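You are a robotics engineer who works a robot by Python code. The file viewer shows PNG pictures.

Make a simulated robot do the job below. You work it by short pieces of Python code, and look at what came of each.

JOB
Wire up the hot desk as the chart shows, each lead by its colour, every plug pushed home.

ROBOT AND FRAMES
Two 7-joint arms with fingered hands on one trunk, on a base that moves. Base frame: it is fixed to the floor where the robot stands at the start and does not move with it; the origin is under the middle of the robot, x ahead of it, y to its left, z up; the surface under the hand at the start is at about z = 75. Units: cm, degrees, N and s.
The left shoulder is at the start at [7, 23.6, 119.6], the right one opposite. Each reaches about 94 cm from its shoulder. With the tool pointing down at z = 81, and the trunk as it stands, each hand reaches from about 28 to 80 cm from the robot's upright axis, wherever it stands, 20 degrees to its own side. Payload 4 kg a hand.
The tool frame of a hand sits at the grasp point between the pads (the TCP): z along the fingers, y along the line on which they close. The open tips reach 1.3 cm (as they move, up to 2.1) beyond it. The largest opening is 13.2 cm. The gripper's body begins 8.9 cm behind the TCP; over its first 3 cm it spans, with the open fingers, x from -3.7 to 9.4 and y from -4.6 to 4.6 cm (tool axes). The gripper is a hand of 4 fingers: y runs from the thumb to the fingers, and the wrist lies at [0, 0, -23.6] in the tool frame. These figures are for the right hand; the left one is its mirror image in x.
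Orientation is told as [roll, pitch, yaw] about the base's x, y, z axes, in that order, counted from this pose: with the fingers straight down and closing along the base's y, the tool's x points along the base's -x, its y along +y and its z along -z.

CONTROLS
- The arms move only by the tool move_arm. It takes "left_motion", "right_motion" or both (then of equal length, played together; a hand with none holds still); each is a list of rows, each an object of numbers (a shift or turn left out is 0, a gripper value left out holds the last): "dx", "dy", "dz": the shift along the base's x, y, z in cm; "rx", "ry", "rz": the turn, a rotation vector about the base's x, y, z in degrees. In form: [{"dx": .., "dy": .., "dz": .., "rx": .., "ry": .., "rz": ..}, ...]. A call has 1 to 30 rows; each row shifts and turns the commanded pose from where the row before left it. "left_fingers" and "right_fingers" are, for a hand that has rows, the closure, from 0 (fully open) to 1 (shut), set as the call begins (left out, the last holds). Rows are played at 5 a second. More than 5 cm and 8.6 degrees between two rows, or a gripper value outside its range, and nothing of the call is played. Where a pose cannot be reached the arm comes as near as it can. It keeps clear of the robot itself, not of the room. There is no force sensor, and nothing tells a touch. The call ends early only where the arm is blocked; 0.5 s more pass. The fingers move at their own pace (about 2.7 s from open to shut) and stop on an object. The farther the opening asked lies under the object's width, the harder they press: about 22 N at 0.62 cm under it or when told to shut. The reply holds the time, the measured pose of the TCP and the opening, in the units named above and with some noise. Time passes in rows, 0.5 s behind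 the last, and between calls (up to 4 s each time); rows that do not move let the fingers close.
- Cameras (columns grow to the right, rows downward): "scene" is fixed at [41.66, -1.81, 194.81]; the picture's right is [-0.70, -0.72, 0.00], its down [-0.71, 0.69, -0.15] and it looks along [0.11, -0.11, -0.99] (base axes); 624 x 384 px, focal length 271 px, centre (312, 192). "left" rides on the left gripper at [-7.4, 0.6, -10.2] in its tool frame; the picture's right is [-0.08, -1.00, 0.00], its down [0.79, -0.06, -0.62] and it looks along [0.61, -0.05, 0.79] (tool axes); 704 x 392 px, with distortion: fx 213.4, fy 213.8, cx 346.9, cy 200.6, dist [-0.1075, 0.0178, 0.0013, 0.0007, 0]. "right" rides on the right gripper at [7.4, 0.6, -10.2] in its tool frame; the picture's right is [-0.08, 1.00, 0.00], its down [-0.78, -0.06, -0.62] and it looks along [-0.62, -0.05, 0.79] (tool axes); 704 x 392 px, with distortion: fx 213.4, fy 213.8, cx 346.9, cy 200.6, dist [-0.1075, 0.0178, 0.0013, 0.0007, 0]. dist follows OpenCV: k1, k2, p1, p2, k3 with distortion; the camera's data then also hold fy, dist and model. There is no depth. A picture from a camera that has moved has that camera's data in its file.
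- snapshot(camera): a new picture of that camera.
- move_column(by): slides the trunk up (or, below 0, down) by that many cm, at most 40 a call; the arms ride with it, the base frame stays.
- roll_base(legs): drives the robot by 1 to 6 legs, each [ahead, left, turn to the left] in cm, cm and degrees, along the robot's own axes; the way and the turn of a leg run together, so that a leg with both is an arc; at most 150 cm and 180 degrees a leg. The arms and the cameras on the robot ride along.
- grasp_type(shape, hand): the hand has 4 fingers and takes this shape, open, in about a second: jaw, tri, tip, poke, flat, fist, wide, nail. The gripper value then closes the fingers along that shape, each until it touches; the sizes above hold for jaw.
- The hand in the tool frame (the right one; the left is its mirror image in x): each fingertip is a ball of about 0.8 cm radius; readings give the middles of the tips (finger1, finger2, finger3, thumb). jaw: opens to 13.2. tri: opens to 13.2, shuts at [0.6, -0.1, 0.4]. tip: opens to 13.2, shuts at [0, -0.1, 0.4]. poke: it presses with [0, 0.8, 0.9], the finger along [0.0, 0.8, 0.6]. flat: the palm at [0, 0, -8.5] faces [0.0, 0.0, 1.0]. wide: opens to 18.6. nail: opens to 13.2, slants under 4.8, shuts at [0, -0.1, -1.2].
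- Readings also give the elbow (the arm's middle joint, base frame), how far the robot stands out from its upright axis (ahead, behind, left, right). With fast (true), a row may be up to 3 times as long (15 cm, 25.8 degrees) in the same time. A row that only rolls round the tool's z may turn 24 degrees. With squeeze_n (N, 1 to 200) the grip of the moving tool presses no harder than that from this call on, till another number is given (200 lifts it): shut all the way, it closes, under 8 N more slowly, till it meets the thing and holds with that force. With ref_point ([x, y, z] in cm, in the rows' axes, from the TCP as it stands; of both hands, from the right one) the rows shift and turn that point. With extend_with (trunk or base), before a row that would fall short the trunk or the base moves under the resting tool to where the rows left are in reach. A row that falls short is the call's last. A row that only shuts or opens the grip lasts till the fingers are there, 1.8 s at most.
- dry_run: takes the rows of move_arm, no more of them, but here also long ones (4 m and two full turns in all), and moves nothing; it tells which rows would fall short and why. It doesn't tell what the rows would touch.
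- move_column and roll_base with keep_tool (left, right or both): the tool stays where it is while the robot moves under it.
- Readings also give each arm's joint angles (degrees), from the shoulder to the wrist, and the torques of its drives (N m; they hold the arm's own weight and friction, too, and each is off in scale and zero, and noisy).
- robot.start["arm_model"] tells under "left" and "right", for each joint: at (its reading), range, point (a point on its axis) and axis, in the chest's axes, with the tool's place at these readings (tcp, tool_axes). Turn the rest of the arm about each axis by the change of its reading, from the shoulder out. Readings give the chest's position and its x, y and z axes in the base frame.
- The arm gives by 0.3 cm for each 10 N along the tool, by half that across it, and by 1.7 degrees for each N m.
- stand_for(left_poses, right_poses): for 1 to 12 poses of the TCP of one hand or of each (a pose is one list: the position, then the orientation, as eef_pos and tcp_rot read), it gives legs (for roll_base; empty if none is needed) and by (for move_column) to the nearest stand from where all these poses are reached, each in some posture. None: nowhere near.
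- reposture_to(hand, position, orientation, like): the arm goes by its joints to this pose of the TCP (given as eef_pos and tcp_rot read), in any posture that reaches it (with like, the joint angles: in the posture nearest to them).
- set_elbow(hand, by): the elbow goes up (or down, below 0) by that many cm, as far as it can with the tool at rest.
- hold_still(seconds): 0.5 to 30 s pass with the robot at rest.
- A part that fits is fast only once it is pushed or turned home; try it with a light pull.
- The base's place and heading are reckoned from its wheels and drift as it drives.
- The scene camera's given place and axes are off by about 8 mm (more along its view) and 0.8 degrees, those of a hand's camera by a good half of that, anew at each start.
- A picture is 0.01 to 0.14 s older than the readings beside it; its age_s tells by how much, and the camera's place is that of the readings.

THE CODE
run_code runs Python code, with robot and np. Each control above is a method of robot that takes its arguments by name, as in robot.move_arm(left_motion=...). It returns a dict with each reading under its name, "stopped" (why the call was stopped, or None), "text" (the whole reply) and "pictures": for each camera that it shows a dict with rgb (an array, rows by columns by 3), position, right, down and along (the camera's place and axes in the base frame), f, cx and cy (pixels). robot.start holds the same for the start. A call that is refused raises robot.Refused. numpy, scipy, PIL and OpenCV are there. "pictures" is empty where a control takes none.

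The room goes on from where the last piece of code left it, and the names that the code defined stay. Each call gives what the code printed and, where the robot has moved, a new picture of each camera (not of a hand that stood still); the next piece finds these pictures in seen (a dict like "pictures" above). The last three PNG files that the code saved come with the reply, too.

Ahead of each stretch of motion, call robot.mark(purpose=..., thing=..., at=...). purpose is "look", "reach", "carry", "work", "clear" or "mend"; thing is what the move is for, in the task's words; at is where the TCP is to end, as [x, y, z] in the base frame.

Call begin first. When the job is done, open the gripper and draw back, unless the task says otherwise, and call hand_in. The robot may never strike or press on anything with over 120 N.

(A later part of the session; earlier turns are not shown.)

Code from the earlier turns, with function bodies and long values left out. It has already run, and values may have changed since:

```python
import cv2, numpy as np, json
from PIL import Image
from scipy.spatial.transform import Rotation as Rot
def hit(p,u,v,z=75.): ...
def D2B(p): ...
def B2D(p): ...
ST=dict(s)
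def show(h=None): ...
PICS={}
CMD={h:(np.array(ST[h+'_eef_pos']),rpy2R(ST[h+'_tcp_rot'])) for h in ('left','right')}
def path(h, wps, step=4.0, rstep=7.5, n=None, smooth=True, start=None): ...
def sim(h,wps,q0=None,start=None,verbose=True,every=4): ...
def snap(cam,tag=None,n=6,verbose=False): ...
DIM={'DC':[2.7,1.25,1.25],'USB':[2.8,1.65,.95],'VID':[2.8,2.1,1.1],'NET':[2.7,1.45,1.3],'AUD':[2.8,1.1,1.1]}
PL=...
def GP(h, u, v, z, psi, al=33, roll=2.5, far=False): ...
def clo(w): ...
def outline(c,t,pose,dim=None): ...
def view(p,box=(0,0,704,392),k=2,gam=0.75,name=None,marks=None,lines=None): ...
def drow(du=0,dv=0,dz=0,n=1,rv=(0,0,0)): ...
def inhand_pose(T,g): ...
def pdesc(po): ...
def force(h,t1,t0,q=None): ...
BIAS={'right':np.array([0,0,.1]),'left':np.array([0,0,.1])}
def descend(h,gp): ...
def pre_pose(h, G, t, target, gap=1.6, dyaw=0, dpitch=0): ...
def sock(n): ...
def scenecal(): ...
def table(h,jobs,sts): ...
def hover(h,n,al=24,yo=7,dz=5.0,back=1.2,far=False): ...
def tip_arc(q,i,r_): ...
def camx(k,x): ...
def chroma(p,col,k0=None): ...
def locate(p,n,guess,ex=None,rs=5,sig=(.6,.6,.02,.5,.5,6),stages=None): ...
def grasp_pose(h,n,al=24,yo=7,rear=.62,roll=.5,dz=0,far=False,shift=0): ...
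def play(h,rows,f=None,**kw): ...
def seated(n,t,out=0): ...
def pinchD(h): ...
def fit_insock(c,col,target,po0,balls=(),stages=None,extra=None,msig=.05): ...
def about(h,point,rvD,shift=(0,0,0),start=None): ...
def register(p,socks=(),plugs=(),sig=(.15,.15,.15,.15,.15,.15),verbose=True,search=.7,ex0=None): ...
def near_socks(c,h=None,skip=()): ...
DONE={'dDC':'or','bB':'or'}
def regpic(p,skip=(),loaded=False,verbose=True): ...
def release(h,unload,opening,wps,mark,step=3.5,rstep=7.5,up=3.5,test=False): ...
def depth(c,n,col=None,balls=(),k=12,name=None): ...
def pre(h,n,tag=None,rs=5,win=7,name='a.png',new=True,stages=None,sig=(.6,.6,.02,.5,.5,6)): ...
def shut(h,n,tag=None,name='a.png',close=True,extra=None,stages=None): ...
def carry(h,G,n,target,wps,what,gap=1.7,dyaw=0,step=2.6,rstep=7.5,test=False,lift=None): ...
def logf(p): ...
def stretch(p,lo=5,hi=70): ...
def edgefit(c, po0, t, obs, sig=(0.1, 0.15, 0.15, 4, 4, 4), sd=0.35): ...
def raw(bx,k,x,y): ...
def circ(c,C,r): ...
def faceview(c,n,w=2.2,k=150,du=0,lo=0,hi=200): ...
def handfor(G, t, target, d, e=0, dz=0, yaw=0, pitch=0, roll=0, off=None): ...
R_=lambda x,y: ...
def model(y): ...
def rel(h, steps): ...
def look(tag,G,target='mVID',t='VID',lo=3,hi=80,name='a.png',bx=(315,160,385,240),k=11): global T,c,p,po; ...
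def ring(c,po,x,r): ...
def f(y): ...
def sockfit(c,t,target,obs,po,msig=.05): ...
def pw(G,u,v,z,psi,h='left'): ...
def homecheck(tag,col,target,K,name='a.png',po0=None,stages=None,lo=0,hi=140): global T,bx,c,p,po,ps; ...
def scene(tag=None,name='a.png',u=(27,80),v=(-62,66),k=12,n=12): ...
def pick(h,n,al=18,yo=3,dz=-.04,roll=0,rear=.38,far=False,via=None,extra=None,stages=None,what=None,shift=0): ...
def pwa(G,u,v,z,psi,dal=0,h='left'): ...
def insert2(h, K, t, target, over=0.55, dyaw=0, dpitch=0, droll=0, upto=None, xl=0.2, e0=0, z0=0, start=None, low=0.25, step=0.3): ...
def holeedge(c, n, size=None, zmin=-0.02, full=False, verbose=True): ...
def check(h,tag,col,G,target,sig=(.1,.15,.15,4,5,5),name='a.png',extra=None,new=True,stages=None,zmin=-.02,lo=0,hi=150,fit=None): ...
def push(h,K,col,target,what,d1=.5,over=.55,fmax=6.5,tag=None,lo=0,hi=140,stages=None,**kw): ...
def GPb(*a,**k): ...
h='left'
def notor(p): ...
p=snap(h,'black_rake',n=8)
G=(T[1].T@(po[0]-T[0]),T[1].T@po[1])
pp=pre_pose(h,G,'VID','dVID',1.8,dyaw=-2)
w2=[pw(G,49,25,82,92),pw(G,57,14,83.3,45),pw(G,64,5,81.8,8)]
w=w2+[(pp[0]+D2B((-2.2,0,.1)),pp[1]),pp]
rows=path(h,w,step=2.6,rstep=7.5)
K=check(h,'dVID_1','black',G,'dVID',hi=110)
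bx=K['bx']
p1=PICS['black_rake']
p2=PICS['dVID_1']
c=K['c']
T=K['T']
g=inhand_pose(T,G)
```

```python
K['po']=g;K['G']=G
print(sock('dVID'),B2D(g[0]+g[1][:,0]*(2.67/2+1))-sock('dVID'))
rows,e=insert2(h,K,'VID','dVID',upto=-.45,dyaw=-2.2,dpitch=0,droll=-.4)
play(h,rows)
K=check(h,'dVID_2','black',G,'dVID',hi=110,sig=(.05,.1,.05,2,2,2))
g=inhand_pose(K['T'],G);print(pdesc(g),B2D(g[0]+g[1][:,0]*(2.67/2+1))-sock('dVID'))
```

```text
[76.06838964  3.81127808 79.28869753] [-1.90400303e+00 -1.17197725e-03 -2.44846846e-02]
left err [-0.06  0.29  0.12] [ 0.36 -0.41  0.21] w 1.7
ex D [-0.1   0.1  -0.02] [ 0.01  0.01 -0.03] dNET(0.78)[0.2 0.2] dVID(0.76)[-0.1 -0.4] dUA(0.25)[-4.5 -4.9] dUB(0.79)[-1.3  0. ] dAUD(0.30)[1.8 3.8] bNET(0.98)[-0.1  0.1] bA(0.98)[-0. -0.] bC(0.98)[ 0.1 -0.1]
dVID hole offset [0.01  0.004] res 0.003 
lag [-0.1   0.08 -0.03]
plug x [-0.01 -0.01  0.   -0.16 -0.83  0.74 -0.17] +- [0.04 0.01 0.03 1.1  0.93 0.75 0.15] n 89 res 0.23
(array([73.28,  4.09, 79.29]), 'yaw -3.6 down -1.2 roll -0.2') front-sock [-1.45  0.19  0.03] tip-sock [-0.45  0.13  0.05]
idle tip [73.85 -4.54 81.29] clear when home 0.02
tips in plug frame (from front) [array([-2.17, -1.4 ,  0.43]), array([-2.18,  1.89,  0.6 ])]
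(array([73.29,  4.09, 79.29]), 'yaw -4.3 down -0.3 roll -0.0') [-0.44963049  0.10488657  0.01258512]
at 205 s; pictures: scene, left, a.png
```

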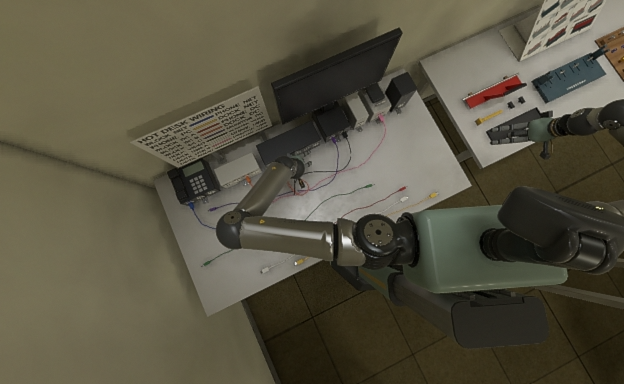

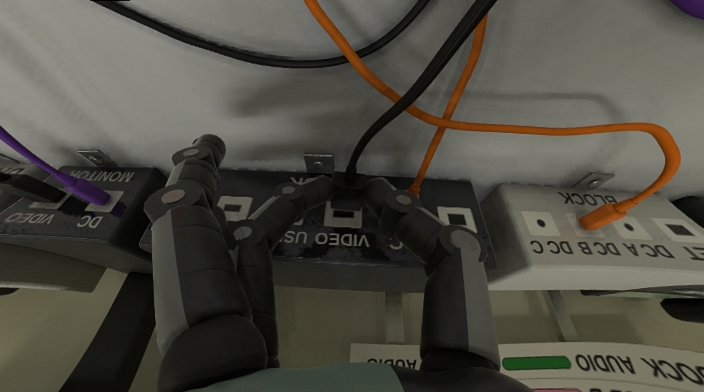

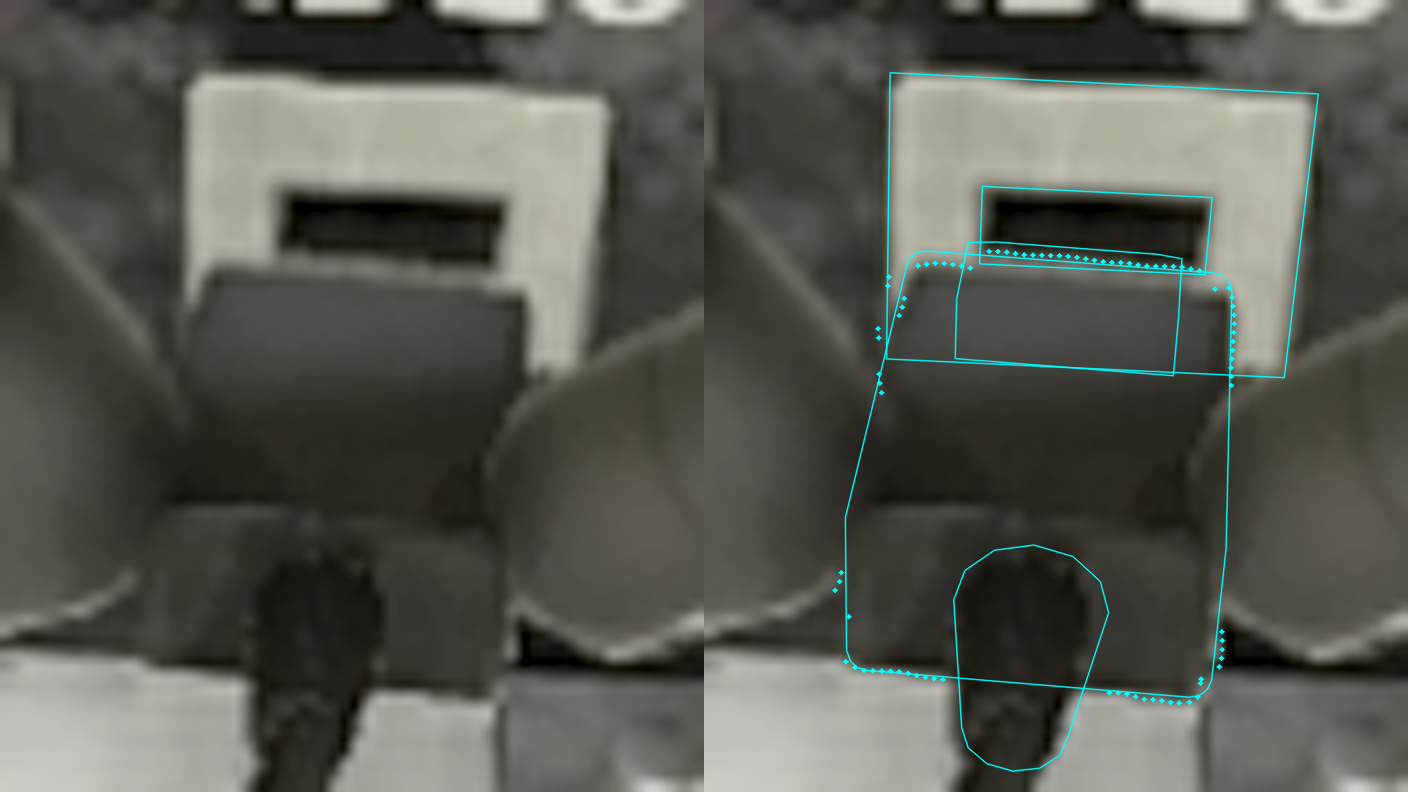

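```python
K['po']=g;K['G']=G
push(h,K,'black','dVID','black plug into DOCK VIDEO',hi=110,dyaw=.6,low=.2)
```

```text
left err [-0.19  0.48  0.2 ] [ 0.38 -0.11  0.01] w 1.68
entry force [ 4.7 -0.  -3. ] lag [-0.13  0.19  0.08]
left err [-0.61  0.59  0.13] [0.58 0.19 0.07] w 1.72
home force [12.4 -0.5 -6.5] [[-2.26, 7.69, 0.45], [0.0, 1.58, 0.5], [2.3, 8.79, -0.14], [-0.02, -1.54, 0.37]]
ex D [-0.61  0.24 -0.09] [-0.01  0.01 -0.02] dNET(0.98)[-0. -0.] dUA(0.23)[ 6.3 -4.7] dUB(0.69)[-3.1  0.2] dAUD(0.13)[-2.3 -5.2] bA(0.98)[-0. -0.] bC(0.98)[0.1 0. ]
lag [-0.5   0.15 -0.06]
if no slip: front [ 0.02 -0.01 -0.26]
dVID (array([74.53,  3.9 , 79.25]), 'yaw -1.5 down -1.7 roll 1.3') front-sock [-0.2   0.05 -0.  ] +- 0.08 bias -0.08 n 101 res 0.1
tips in plug frame (from front) [array([-1.99, -1.38,  0.26]), array([-1.96,  1.74,  0.22]), array([-0.2 , -8.57,  1.91]), array([-4.35, -7.45, -0.06])]
at 207 s; pictures: scene, left, a.png
```

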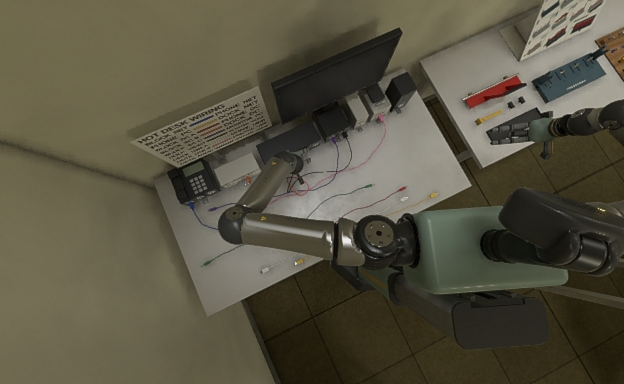

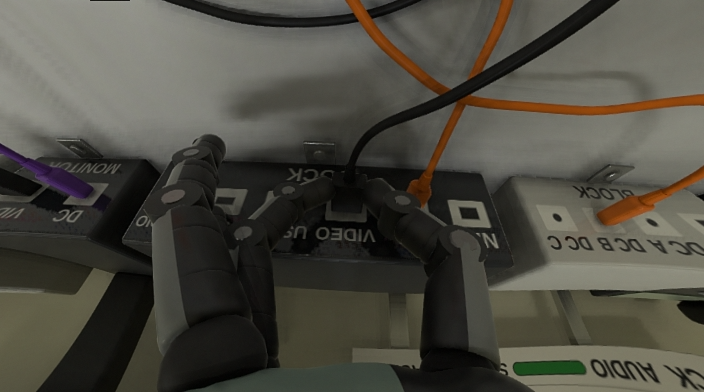

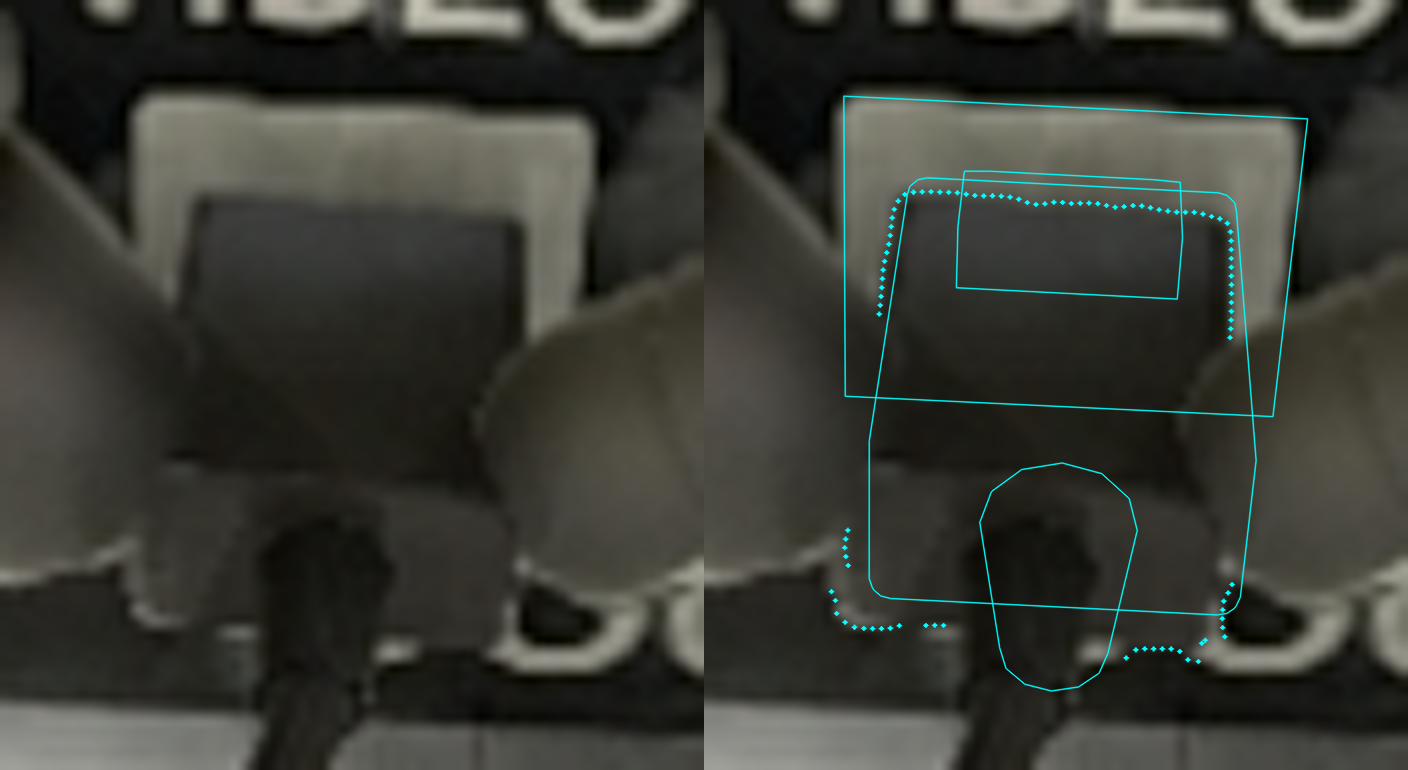

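```python
play(h,drow(du=.12,dz=.15,dv=-.05)+drow(du=.2));print(force(h,ST[h+'_joint torques'],K['t0'])[0],ST[h+'_fingertips'])
homecheck('dVID_home2','black','dVID',K,hi=110)
```

```text
left err [-0.84  0.63  0.01] [ 0.59  0.28 -0.03] w 1.72
[16.4 -0.2 -8.1] [[-2.26, 7.69, 0.45], [0.0, 1.58, 0.5], [2.3, 8.79, -0.14], [-0.02, -1.54, 0.37]]
ex D [-0.92  0.22 -0.09] [-0.02  0.    0.01] dNET(0.98)[0. 0.] dUA(0.22)[ 4.4 -1.5] dUB(0.79)[-1.9  0.4] dAUD(-0.03)[-0.9  0.8] bA(0.98)[ 0. -0.] bC(0.98)[-0. -0.]
lag [-0.82  0.14 -0.06]
if no slip: front [ 0.02 -0.08 -0.13]
dVID (array([74.53,  3.85, 79.35]), 'yaw -1.2 down 1.6 roll 1.4') front-sock [-0.2   0.01  0.02] +- 0.08 bias -0.19 n 99 res 0.16
tips in plug frame (from front) [array([-2.01, -1.39,  0.27]), array([-1.95,  1.73,  0.23]), array([-0.35, -8.59,  2.02]), array([-4.38, -7.44, -0.16])]
at 208 s; pictures: scene, a.png
```

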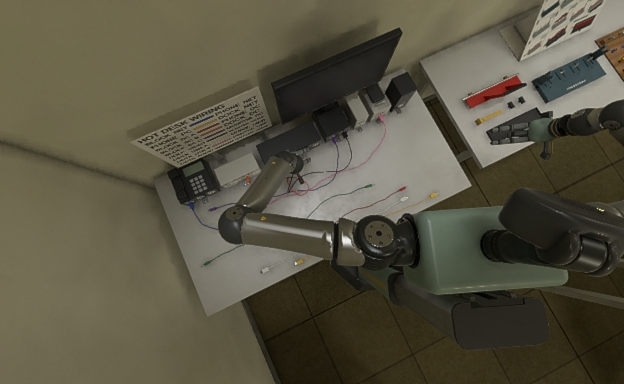

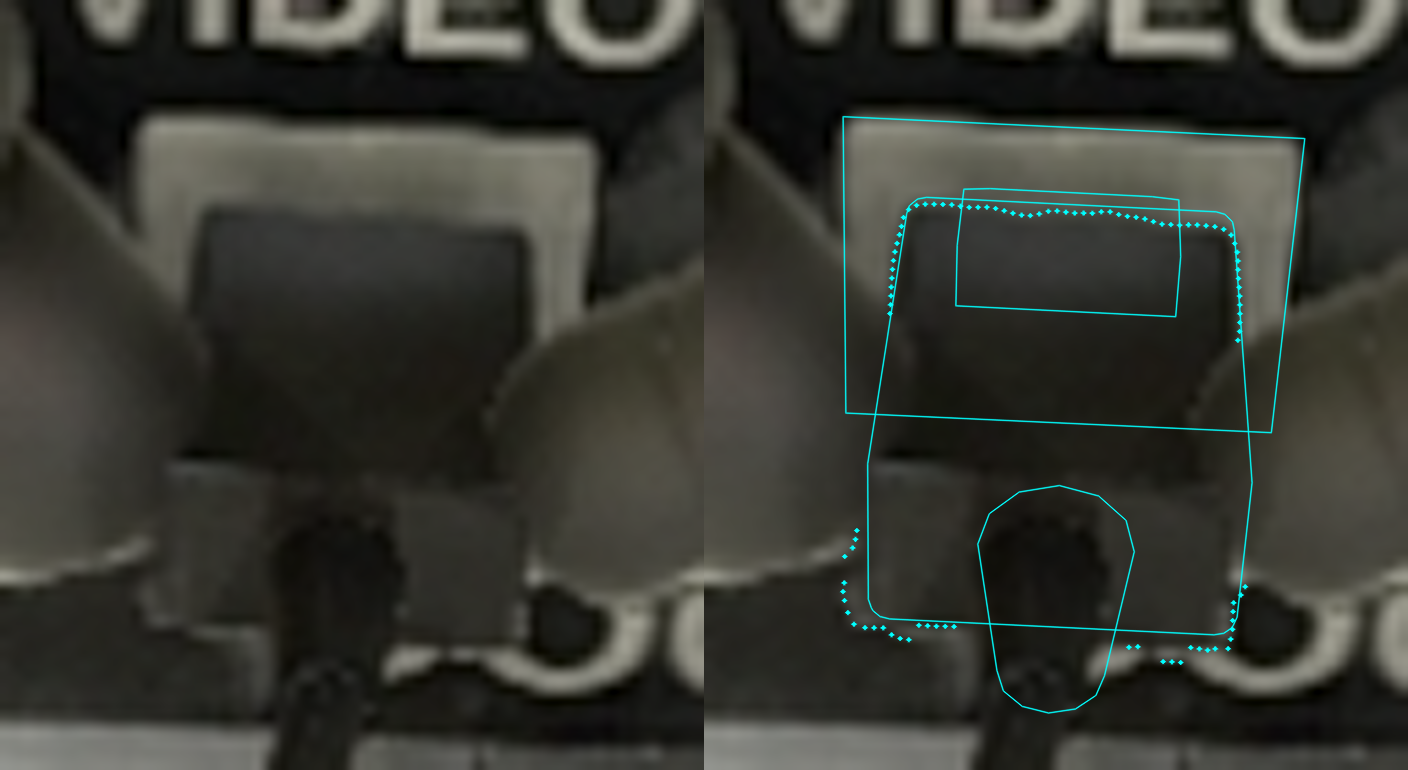

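```python
Image.fromarray(view(stretch(p,5,80),bx,16,gam=.8)).save('c.png');print(bx)
```

```text
(316, 161, 380, 231)
at 208 s; pictures: c.png
```

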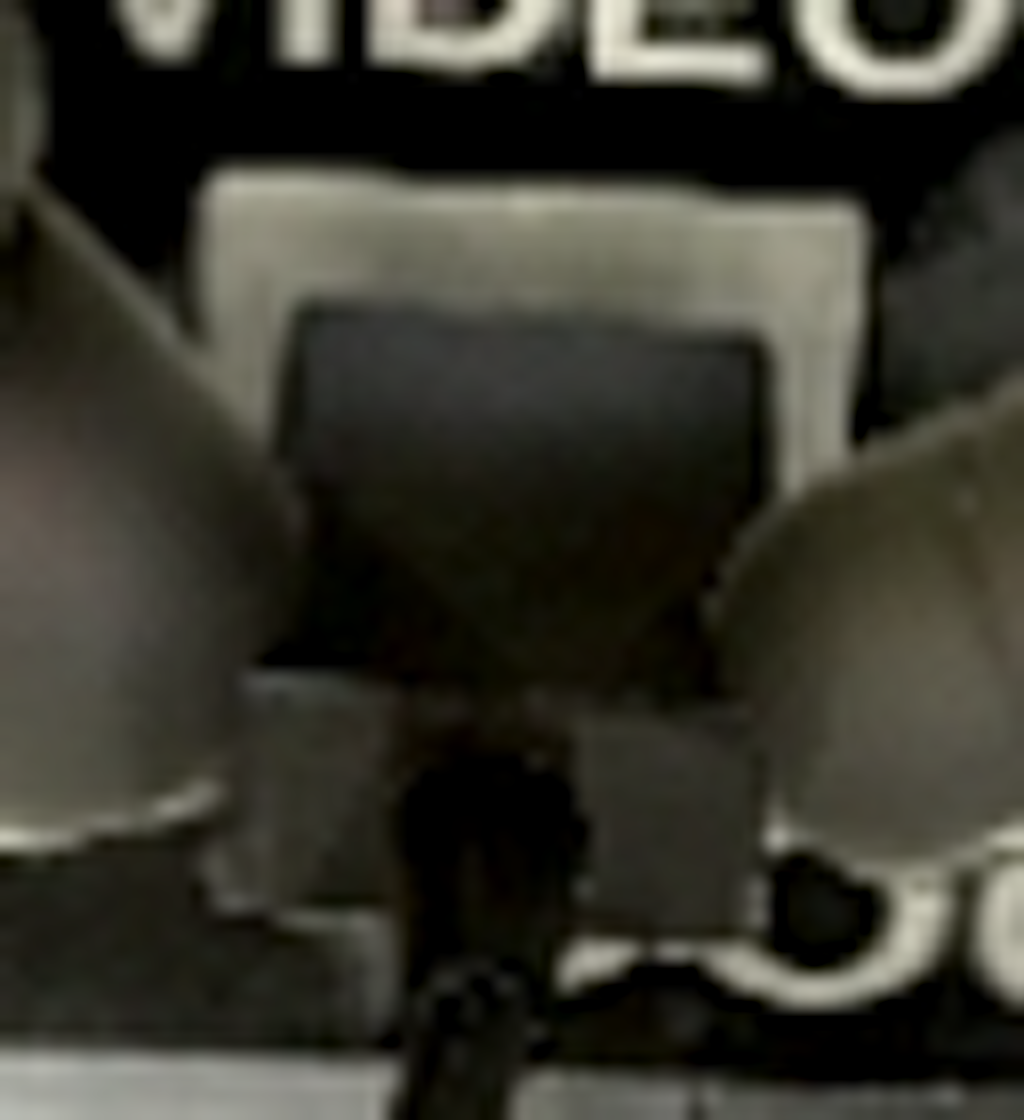

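```python
L,W,H=np.array(DIM['VID'])/2
R_=lambda x,y:raw(bx,16,x,y)
ft=((L,W,H),(L,-W,H));rt=((-L,W,H),(-L,-W,H));rb=((-L,W,-H),(-L,-W,-H));lt=((L,W,H),(-L,W,H));rtt=((L,-W,H),(-L,-W,H));lv=((-L,W,H),(-L,W,-H));rv_=((-L,-W,H),(-L,-W,-H))
obs=[(R_(340,298),*ft),(R_(480,307),*ft),(R_(600,316),*ft),(R_(720,328),*ft),(R_(300,672),*rt),(R_(380,680),*rt),(R_(620,706),*rt),(R_(720,708),*rt),(R_(330,908),*rb),(R_(610,940),*rb),(R_(700,940),*rb),(R_(283,380),*lt),(R_(275,440),*lt),(R_(776,380),*rtt),(R_(779,470),*rtt),(R_(752,900),*rv_)]
po=sockfit(c,'VID','dVID',obs,seated('dVID','VID'))
ims=[]
for tg in [k for k in PICS if 'mVID' in k or 'black' in k.lower()]: print(tg,end=' ')
```

```text
(array([74.79,  3.84, 79.17]), 'yaw -2.2 down -0.4 roll 1.1') front [ 0.06 -0.03 -0.11] [ 0.3  0.2  0.1  0.2  0.   0.1  0.5  0.1 -0.6 -0.1 -0.6  0.1 -0.2  0.1
 -0.1  0.1 -0.2 -0.8  0.1] +- [0.06 0.01 0.04 1.08 0.48 0.94]
blackR_pre blackR_shut blackR_ins blackR_home blackR_home2 blackR_back blackR_re blackR_half blackR_half2 blackR_half2b blackR_half3 blackR_half4 blackR_half5 blackR_re2 blackR_home3 blackR_home4 blackR_home5 blackL_pre blackL_down blackL_shut black_rake
at 208 s; pictures: none, as the robot has not moved
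```

```python
DONE['dVID']='black'
def hitplane(c,uv,P0,n_):
    a=hit(c,uv[0],uv[1],c['position'][2]-10)-c['position'];return c['position']+a*((P0-c['position'])@n_)/(a@n_)
for nm,uv in dict(fk=(288,190),tk=(404,200),fk2=(243,234),tk2=(458,240),ik=(192,156),ik2=(166,198)).items():
    x0=-.9 if nm[0]!='i' else -3.2
    X=hitplane(c,uv,T[0]+T[1][:,0]*x0,T[1][:,0]);Xc=X+T[1][:,0]*.9;print(nm,((X-T[0])@T[1]).round(2),(B2D(Xc)-sock('dVID')).round(2))
Image.fromarray(view(stretch(p,0,140),(130,110,500,290),5,gam=.7,lines=outline(c,'USB',seated('dUA','USB'))+outline(c,'DC',seated('dDC','DC'))+outline(c,'USB',seated('dUB','USB')))).save('c.png')
```

```text
fk [-0.9   3.35 -1.11] [-2.85 -3.05  1.88]
tk [-0.9  -2.65 -1.39] [-2.59  2.95  1.99]
fk2 [-0.9   4.53 -4.26] [-3.91 -4.09  4.9 ]
tk2 [-0.9  -4.51 -4.04] [-3.32  4.92  4.45]
ik [-3.2   7.03 -2.21] [-5.58 -6.57  2.29]
ik2 [-3.2   6.27 -5.03] [-6.43 -5.68  4.95]
at 208 s; pictures: c.png
```

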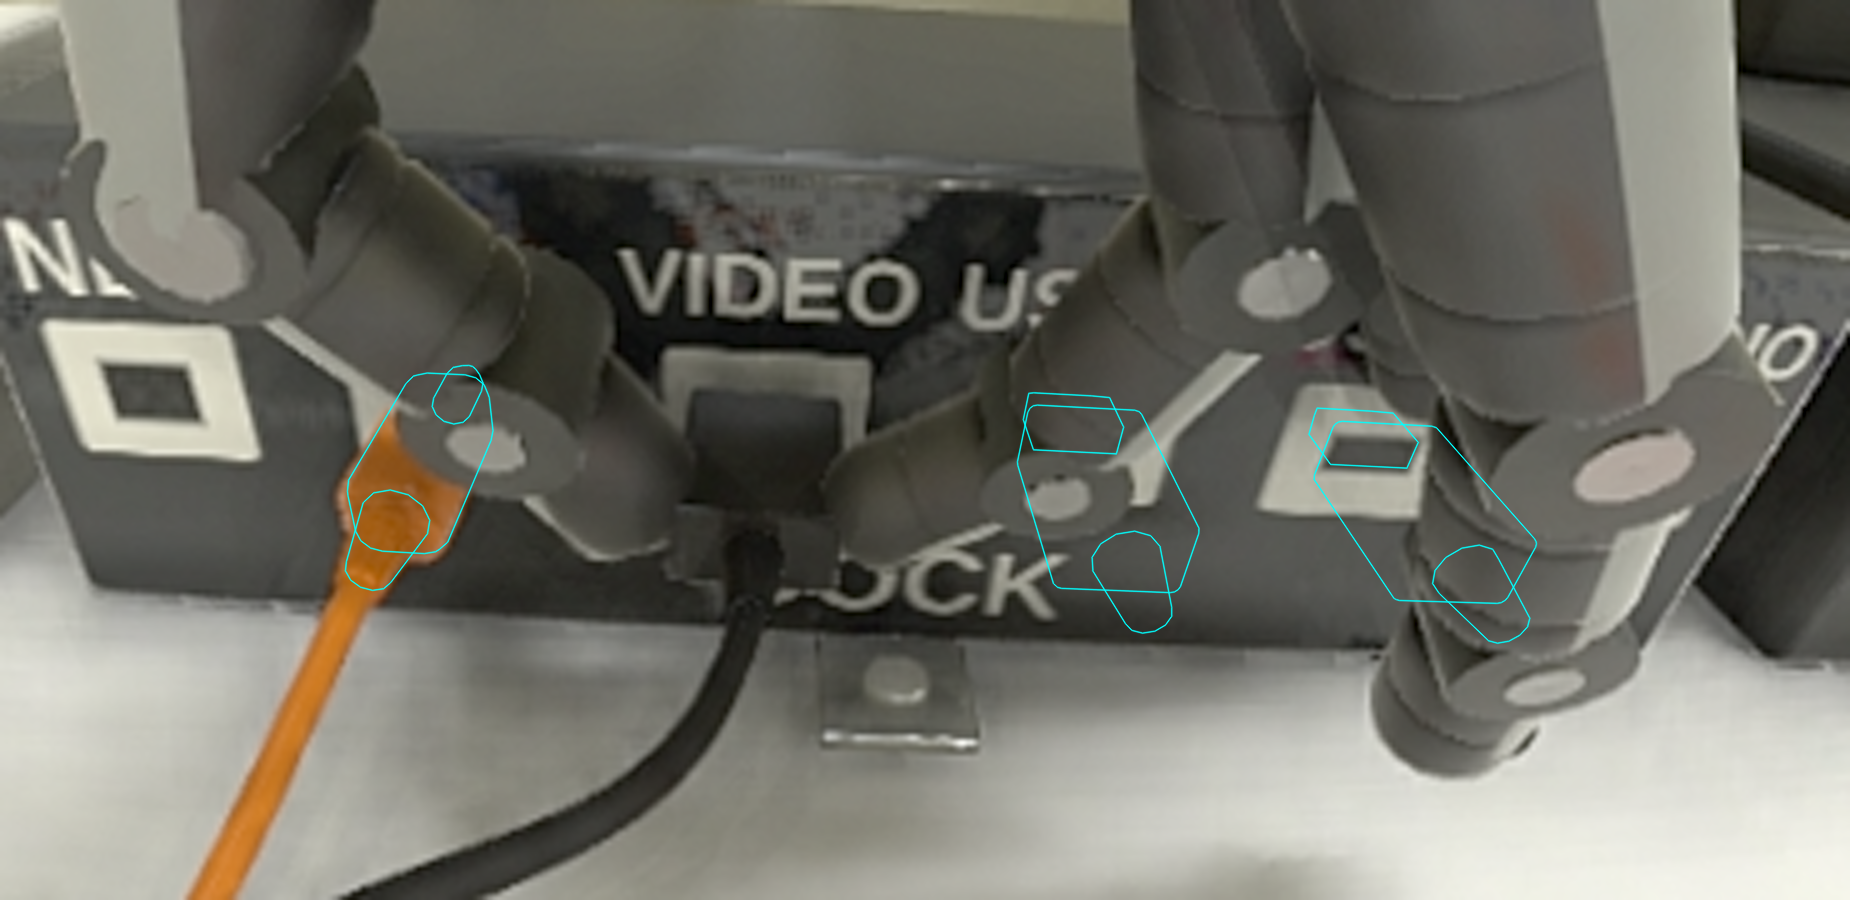

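```python
n='pinkL';PL[n]=[61.1,23.5,95.]
hv=hover(h,n,al=18,yo=4,dz=4.7)
wps=[GP(h,63.5,9,84.5,35,18,2),GP(h,60.5,18,83.5,80,18,2),hv]
release(h,.8,2.7,wps,None,test=True);sim(h,wps,every=4)
release(h,.8,2.7,wps,dict(purpose='reach',thing='pink lead, free plug',at=hv[0].tolist()))
c=pre(h,n,rs=14,win=12)
print(ST[h+'_fingertips'])
```

```text
every row is in reach
left fingertips at the last pose, as now bent (base frame): [[72.4, -3.5, 80.3], [67.2, 0.4, 80.7], [74.6, 0.2, 82.3], [64.1, 1.3, 80.7]]
0 [  67.   83. -103.  115.  -43.  -30.   48.] 0.0 [ 51.  27. 126.]
4 [  67.   90. -102.  130.  -60.  -39.   88.] 0.0 [ 47.  29. 128.]
8 [  67.   92. -102.  128.  -68.  -36.  117.] 0.0 [ 46.  29. 128.]
12 [  65.   93. -105.  114.  -64.  -29.  134.] 0.0 [ 46.  29. 128.]
left err [-0.02  0.39  0.12] [ 0.57 -0.11  0.07] w 1.72
left err [-0.1   0.34  0.03] [0.4  0.42 0.32] w 2.79
left D [61.15 21.81 80.99] rpy [2.2, 18.4, -106.2] w 2.79 q [59.0, 94.5, -97.8, 115.8, -64.8, -28.8, 134.2] el [ 46.  30. 128.]
ex D [-0.21  0.12 -0.19] [-0.01  0.04  0.03] bNET(0.36)[ 3. -1.] bA(0.58)[-3.8  1.8] pDC(0.29)[ 1. -3.] bC(0.96)[ 0. -0.] pPC(0.16)[ 0.5 -2. ]
bias [-0.1   0.39  0.02]
plug x [-0.   -0.    0.   -0.05  0.07 -1.43 -0.53] +- [0.03 0.01 0.02 0.48 0.48 0.53 0.08] n 111 res 0.19
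pinkL [61.4  24.04 93.57]
[[-2.28, 10.07, -1.13], [-0.02, 2.05, 0.49], [2.32, 10.01, -0.96], [0.02, -2.23, 0.31]]
at 213 s; pictures: scene, left, a.png
```

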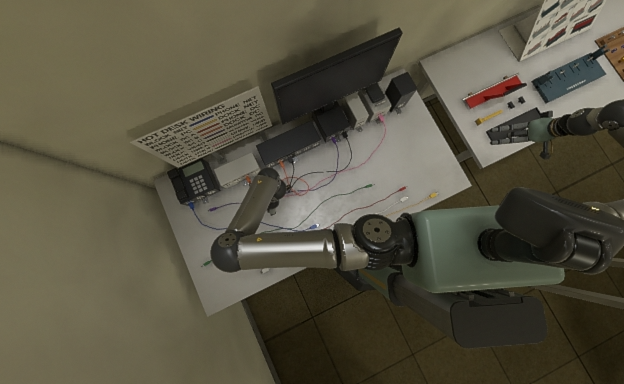

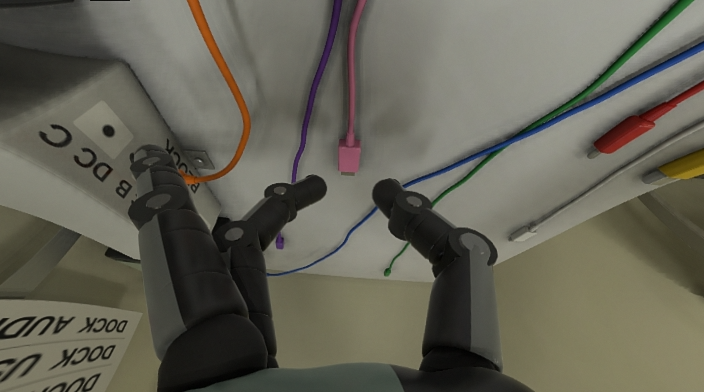

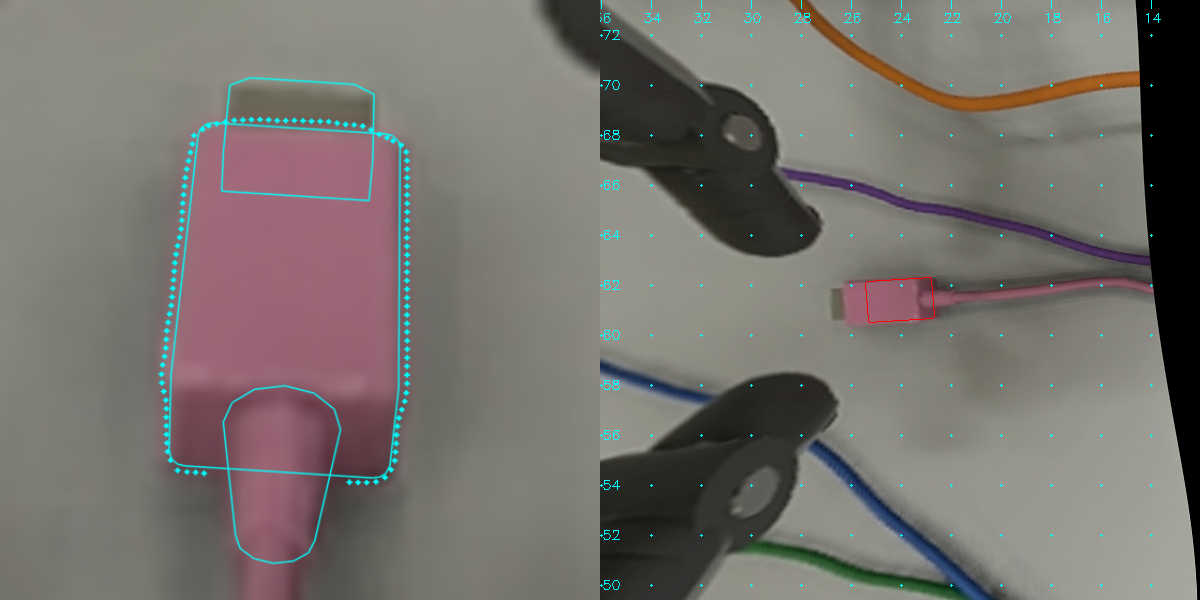

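```python
def pick(h,n,al=18,yo=3,dz=.08,roll=1.5,rear=.38,far=False,via=None,extra=None,stages=None,what=None,shift=0,nclose=2):
    gp=grasp_pose(h,n,al=al,yo=yo,dz=dz,roll=roll,rear=rear,far=far,shift=shift);t_=ST[h+'_joint torques']
    robot.mark(purpose='reach',thing=what,at=gp[0].tolist())
    play(h,via(gp) if via else descend(h,gp));print('force',force(h,ST[h+'_joint torques'],t_)[0])
    play(h,drow(n=nclose),1.0);print(ST[h+'_fingertips'],'force',force(h,ST[h+'_joint torques'],t_)[0])
    PICS[n+'_shut']=snap(h,n=10)
    return shut(h,n,close=False,extra=extra,stages=stages)
G=pick(h,n,yo=2,what='pink lead, free plug')
```

```text
left err [0.16 0.32 0.22] [0.3  0.27 0.23] w 2.79
force [-0.1  0.4 -3.1]
left err [0.09 0.27 0.24] [0.3  0.18 0.2 ] w 1.25
[[-2.34, 8.87, -0.13], [0.05, 1.35, 0.49], [2.31, 8.57, 0.02], [0.01, -1.46, 0.27]] force [-0.7 -0.7 -3.7]
ex D [ 0.12 -0.14  0.11] [0. 0. 0.] bNET(0.37)[ 0.9 -3.9] bA(0.47)[2.4 0.6] pDC(0.12)[ 0.1 -4.1] bC(0.43)[-1.2  1.9] pPC(0.37)[0.1 1.7]
lag [ 0.12 -0.14  0.11]
plug x [-0.06 -0.08 -0.08 -0.27 -1.17 -0.3  -0.26] +- [0.06 0.01 0.04 1.39 1.06 0.7  0.15] n 75 res 0.1
(array([61.64, 23.99, 75.56]), 'yaw 93.3 down -1.2 roll -0.3') half height 0.53
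tips in plug frame (from front) [array([-2.3 , -1.24,  0.64]), array([-2.33,  1.58,  0.79]), array([-0.34, -7.65,  1.47]), array([-4.73, -7.56,  0.12])]
at 216 s; pictures: scene, left, a.png
```

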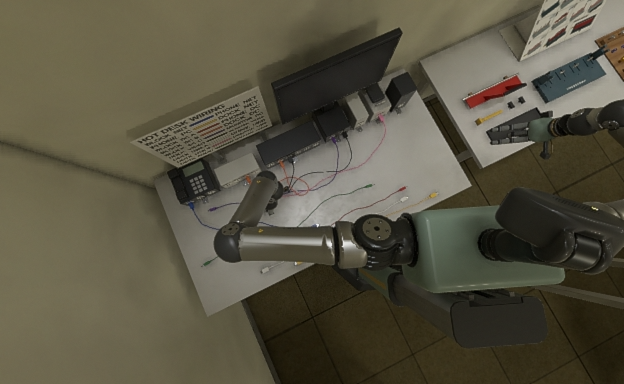

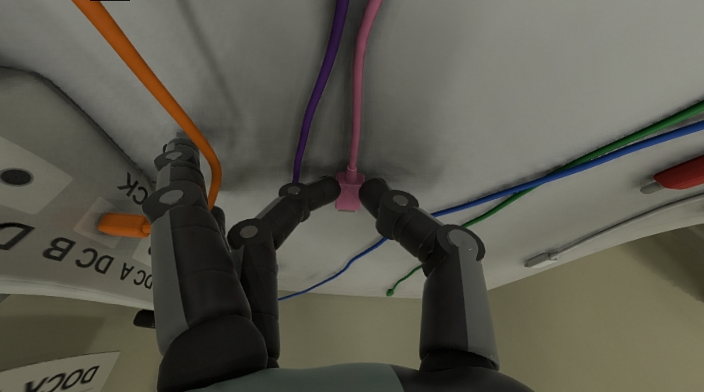

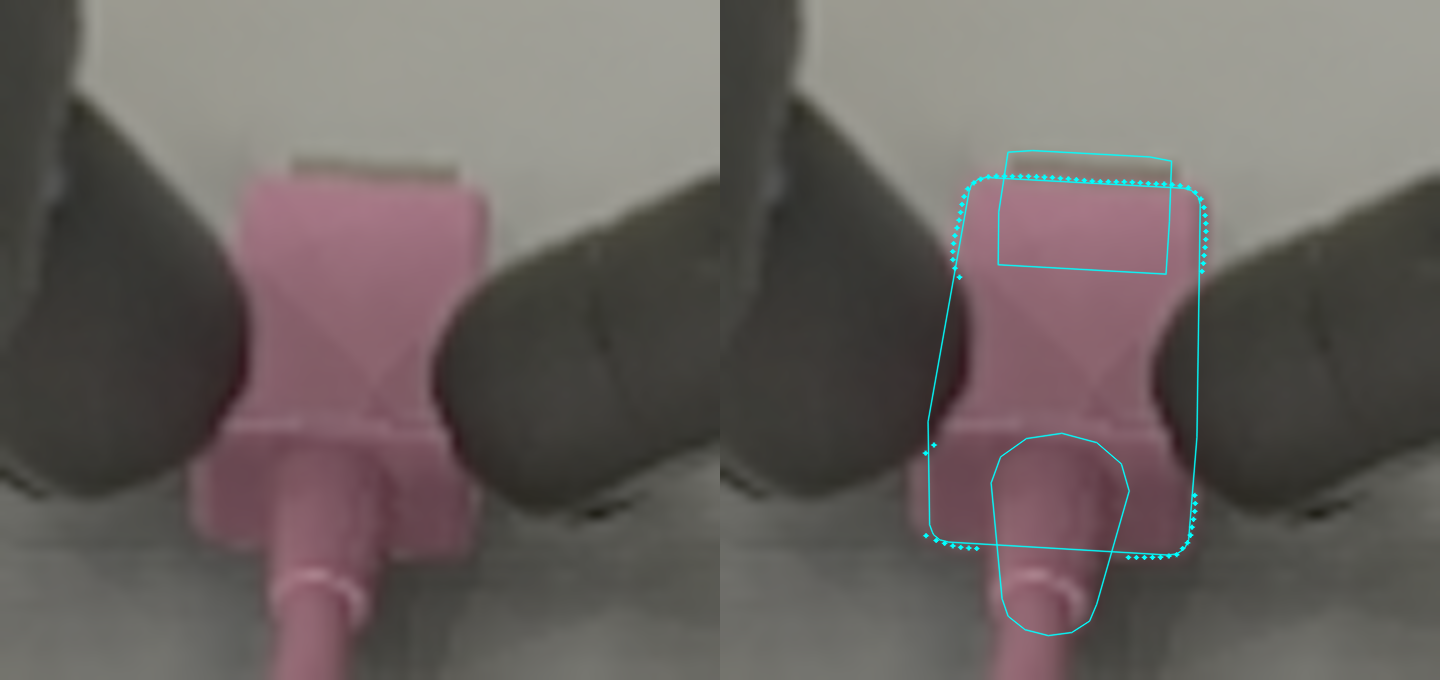

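```python
robot.mark(purpose='mend',thing='pink lead, free plug',at=(CMD[h][0]-[0,0,.2]).tolist())
t_=ST[h+'_joint torques'];BIAS[h]=D2B((.08,.27,.2))
f_=np.array([np.cos(np.radians(95)),np.sin(np.radians(95)),0])
g0=GP(h,61,23,76,95,18,0)[1];g1=GP(h,61,23,76,95,18,1.3)[1];rv=B2D(Rot.from_matrix(g1@g0.T).as_rotvec(degrees=True));print(rv)
play(h,drow(n=1)+drow(du=-.08,dv=.04,dz=-.22,rv=rv),clo(1.9));print('force',force(h,ST[h+'_joint torques'],t_)[0])
play(h,drow(n=2),1.0);print(ST[h+'_fingertips'],'force',force(h,ST[h+'_joint torques'],t_)[0])
PICS[n+'_shut']=snap(h,n=10);G=shut(h,n,close=False)
```

```text
[ 1.13302466e-01 -1.29505311e+00 -1.13631493e-15]
left err [0.06 0.21 0.41] [0.12 0.62 0.42] w 2.0
force [ 0.9  1.6 -1.7]
left err [0.03 0.23 0.41] [0.22 0.62 0.22] w 1.27
[[-2.34, 8.76, -0.14], [0.0, 1.31, 0.49], [2.21, 8.58, 0.13], [0.0, -1.4, 0.28]] force [ 1.9  1.7 -3.5]
ex D [ 0.06 -0.05  0.17] [0. 0. 0.] bNET(0.38)[ 2.  -1.4] bA(0.52)[3.2 0.6] pDC(0.26)[-2.2  2.7] bC(0.46)[-0.4  1.1] pPC(0.67)[-0.4 -0.5]
lag [ 0.06 -0.05  0.17]
plug x [-0.05 -0.1  -0.05  0.05 -0.44 -1.29 -0.28] +- [0.06 0.01 0.04 1.42 1.02 0.78 0.15] n 73 res 0.1
(array([61.64, 24.01, 75.59]), 'yaw 92.3 down -0.4 roll 0.1') half height 0.53
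tips in plug frame (from front) [array([-2.3 , -1.18,  0.57]), array([-2.34,  1.53,  0.66]), array([-0.2 , -7.58,  1.59]), array([-4.58, -7.59,  0.18])]
at 219 s; pictures: scene, a.png
```

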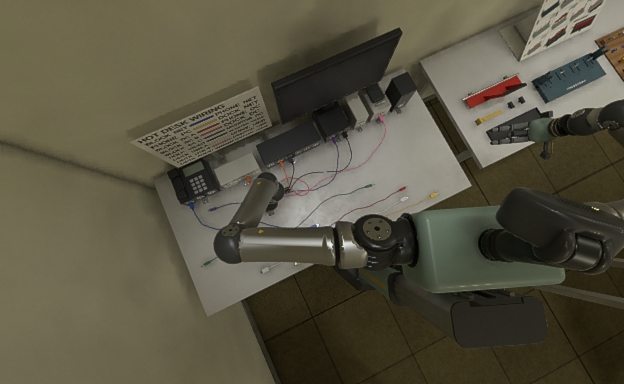

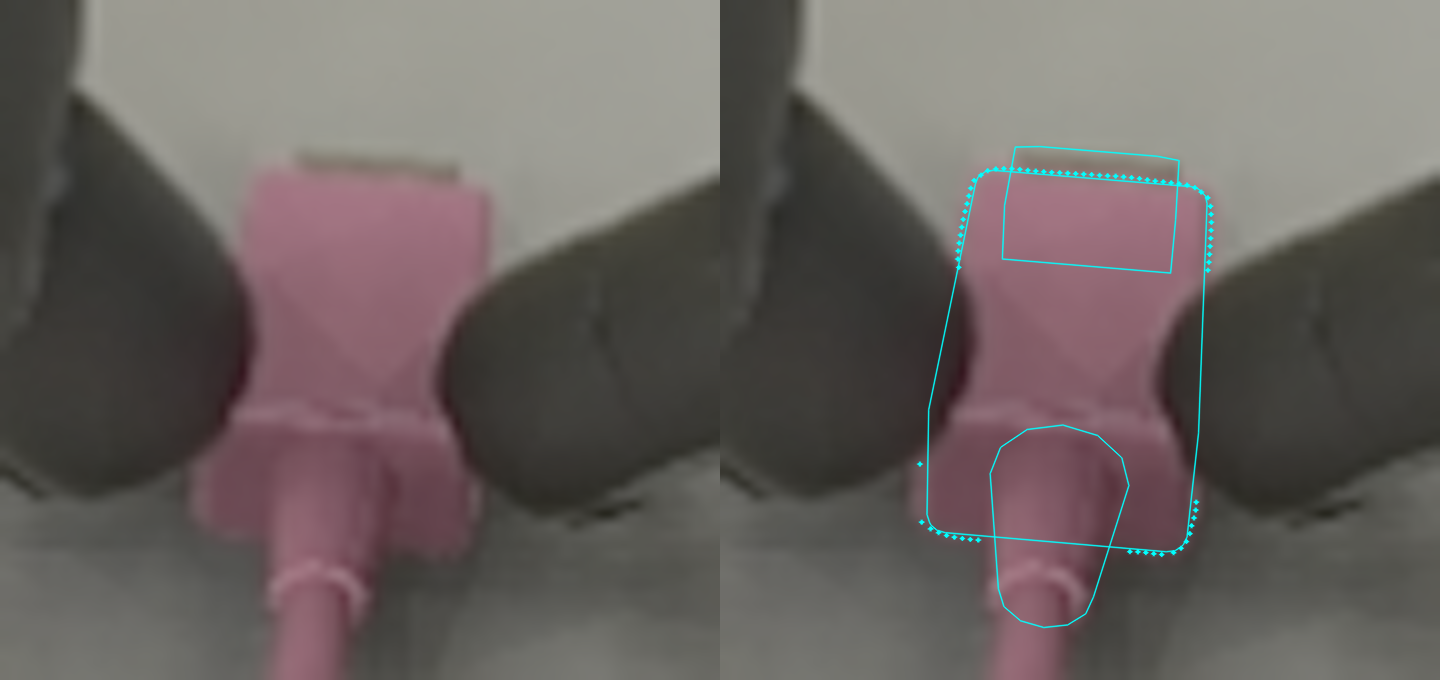

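```python
wps=[pw(G,61.3,23,81.5,92),pw(G,60,16,83.3,68),pw(G,61,5,83.3,28),pw(G,65,-4,81.8,2)]
carry(h,G,n,'dUB',wps,'pink lead to DOCK USB B',gap=1.5,dyaw=-2.5,test=True);sim(h,wps+[pre_pose(h,G,'USB','dUB',1.5,-2.5)],every=3)
```

```text
every row is in reach
left fingertips at the last pose, as now bent (base frame): [[63.9, -35.2, 79.6], [68.8, -29.1, 79.4], [68.1, -36.6, 80.8], [69.8, -26.6, 79.4]]
0 [ 58.  93. -98. 114. -63. -29. 133.] 0.0 [ 46.  30. 128.]
3 [ 59.  95. -95. 129. -69. -36. 126.] 0.0 [ 45.  30. 128.]
6 [ 59.  91. -96. 135. -67. -42. 112.] 0.0 [ 47.  29. 127.]
9 [ 59.  86. -96. 138. -64. -46.  94.] 0.0 [ 50.  28. 125.]
12 [ 60.  77. -95. 132. -59. -44.  71.] 0.0 [ 53.  25. 123.]
14 [ 61.  72. -93. 118. -52. -36.  54.] 0.0 [ 55.  23. 122.]
at 219 s; pictures: scene
```

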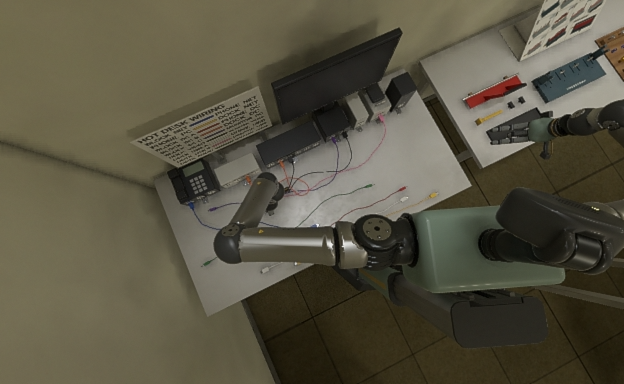

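```python
carry(h,G,n,'dUB',wps,'pink lead to DOCK USB B',gap=1.5,dyaw=-2.5)
K=check(h,'dUB_1','pink',G,'dUB',hi=130)
q=scene(name='b.png')
```

```text
19 rows
left err [0.14 0.36 0.19] [ 0.22 -0.22  0.27] w 1.07
left D [71.05 -4.59 80.26] rpy [2.1, 18.0, 159.3] w 1.07 q [61.8, 73.0, -94.5, 119.0, -51.9, -36.1, 53.9] el [ 55.  23. 122.]
[[-2.27, 7.82, 0.36], [0.07, 1.32, 0.49], [2.35, 7.7, 0.32], [0.0, -1.54, 0.3]]
ex D [0.   0.08 0.01] [-0.1   0.   -0.19] dNET(0.98)[ 0.1 -0. ] dUA(0.26)[ 4.8 -4.2] dUB(0.98)[0.1 0.1] dAUD(0.34)[-4.4  2.2] drv(0.98)[-0.1 -0. ] bC(0.98)[-0.1 -0. ]
dUB hole offset [-0.006 -0.005] res 0.002 
lag [0.   0.04 0.01]
plug x [-0.07 -0.03 -0.06  0.13  0.63 -0.23 -0.27] +- [0.08 0.01 0.06 1.3  1.09 0.62 0.16] n 81 res 0.08
(array([72.04, -4.86, 79.25]), 'yaw -2.8 down 0.3 roll 0.2') front-sock [-2.66  0.07 -0.05] tip-sock [-1.57  0.02 -0.06]
idle tip [ 72.89 -12.44  80.99] clear when home -0.29
tips in plug frame (from front) [array([-2.17, -1.17,  0.64]), array([-2.27,  1.7 ,  0.68])]
at 224 s; pictures: scene, left, a.png, b.png
```

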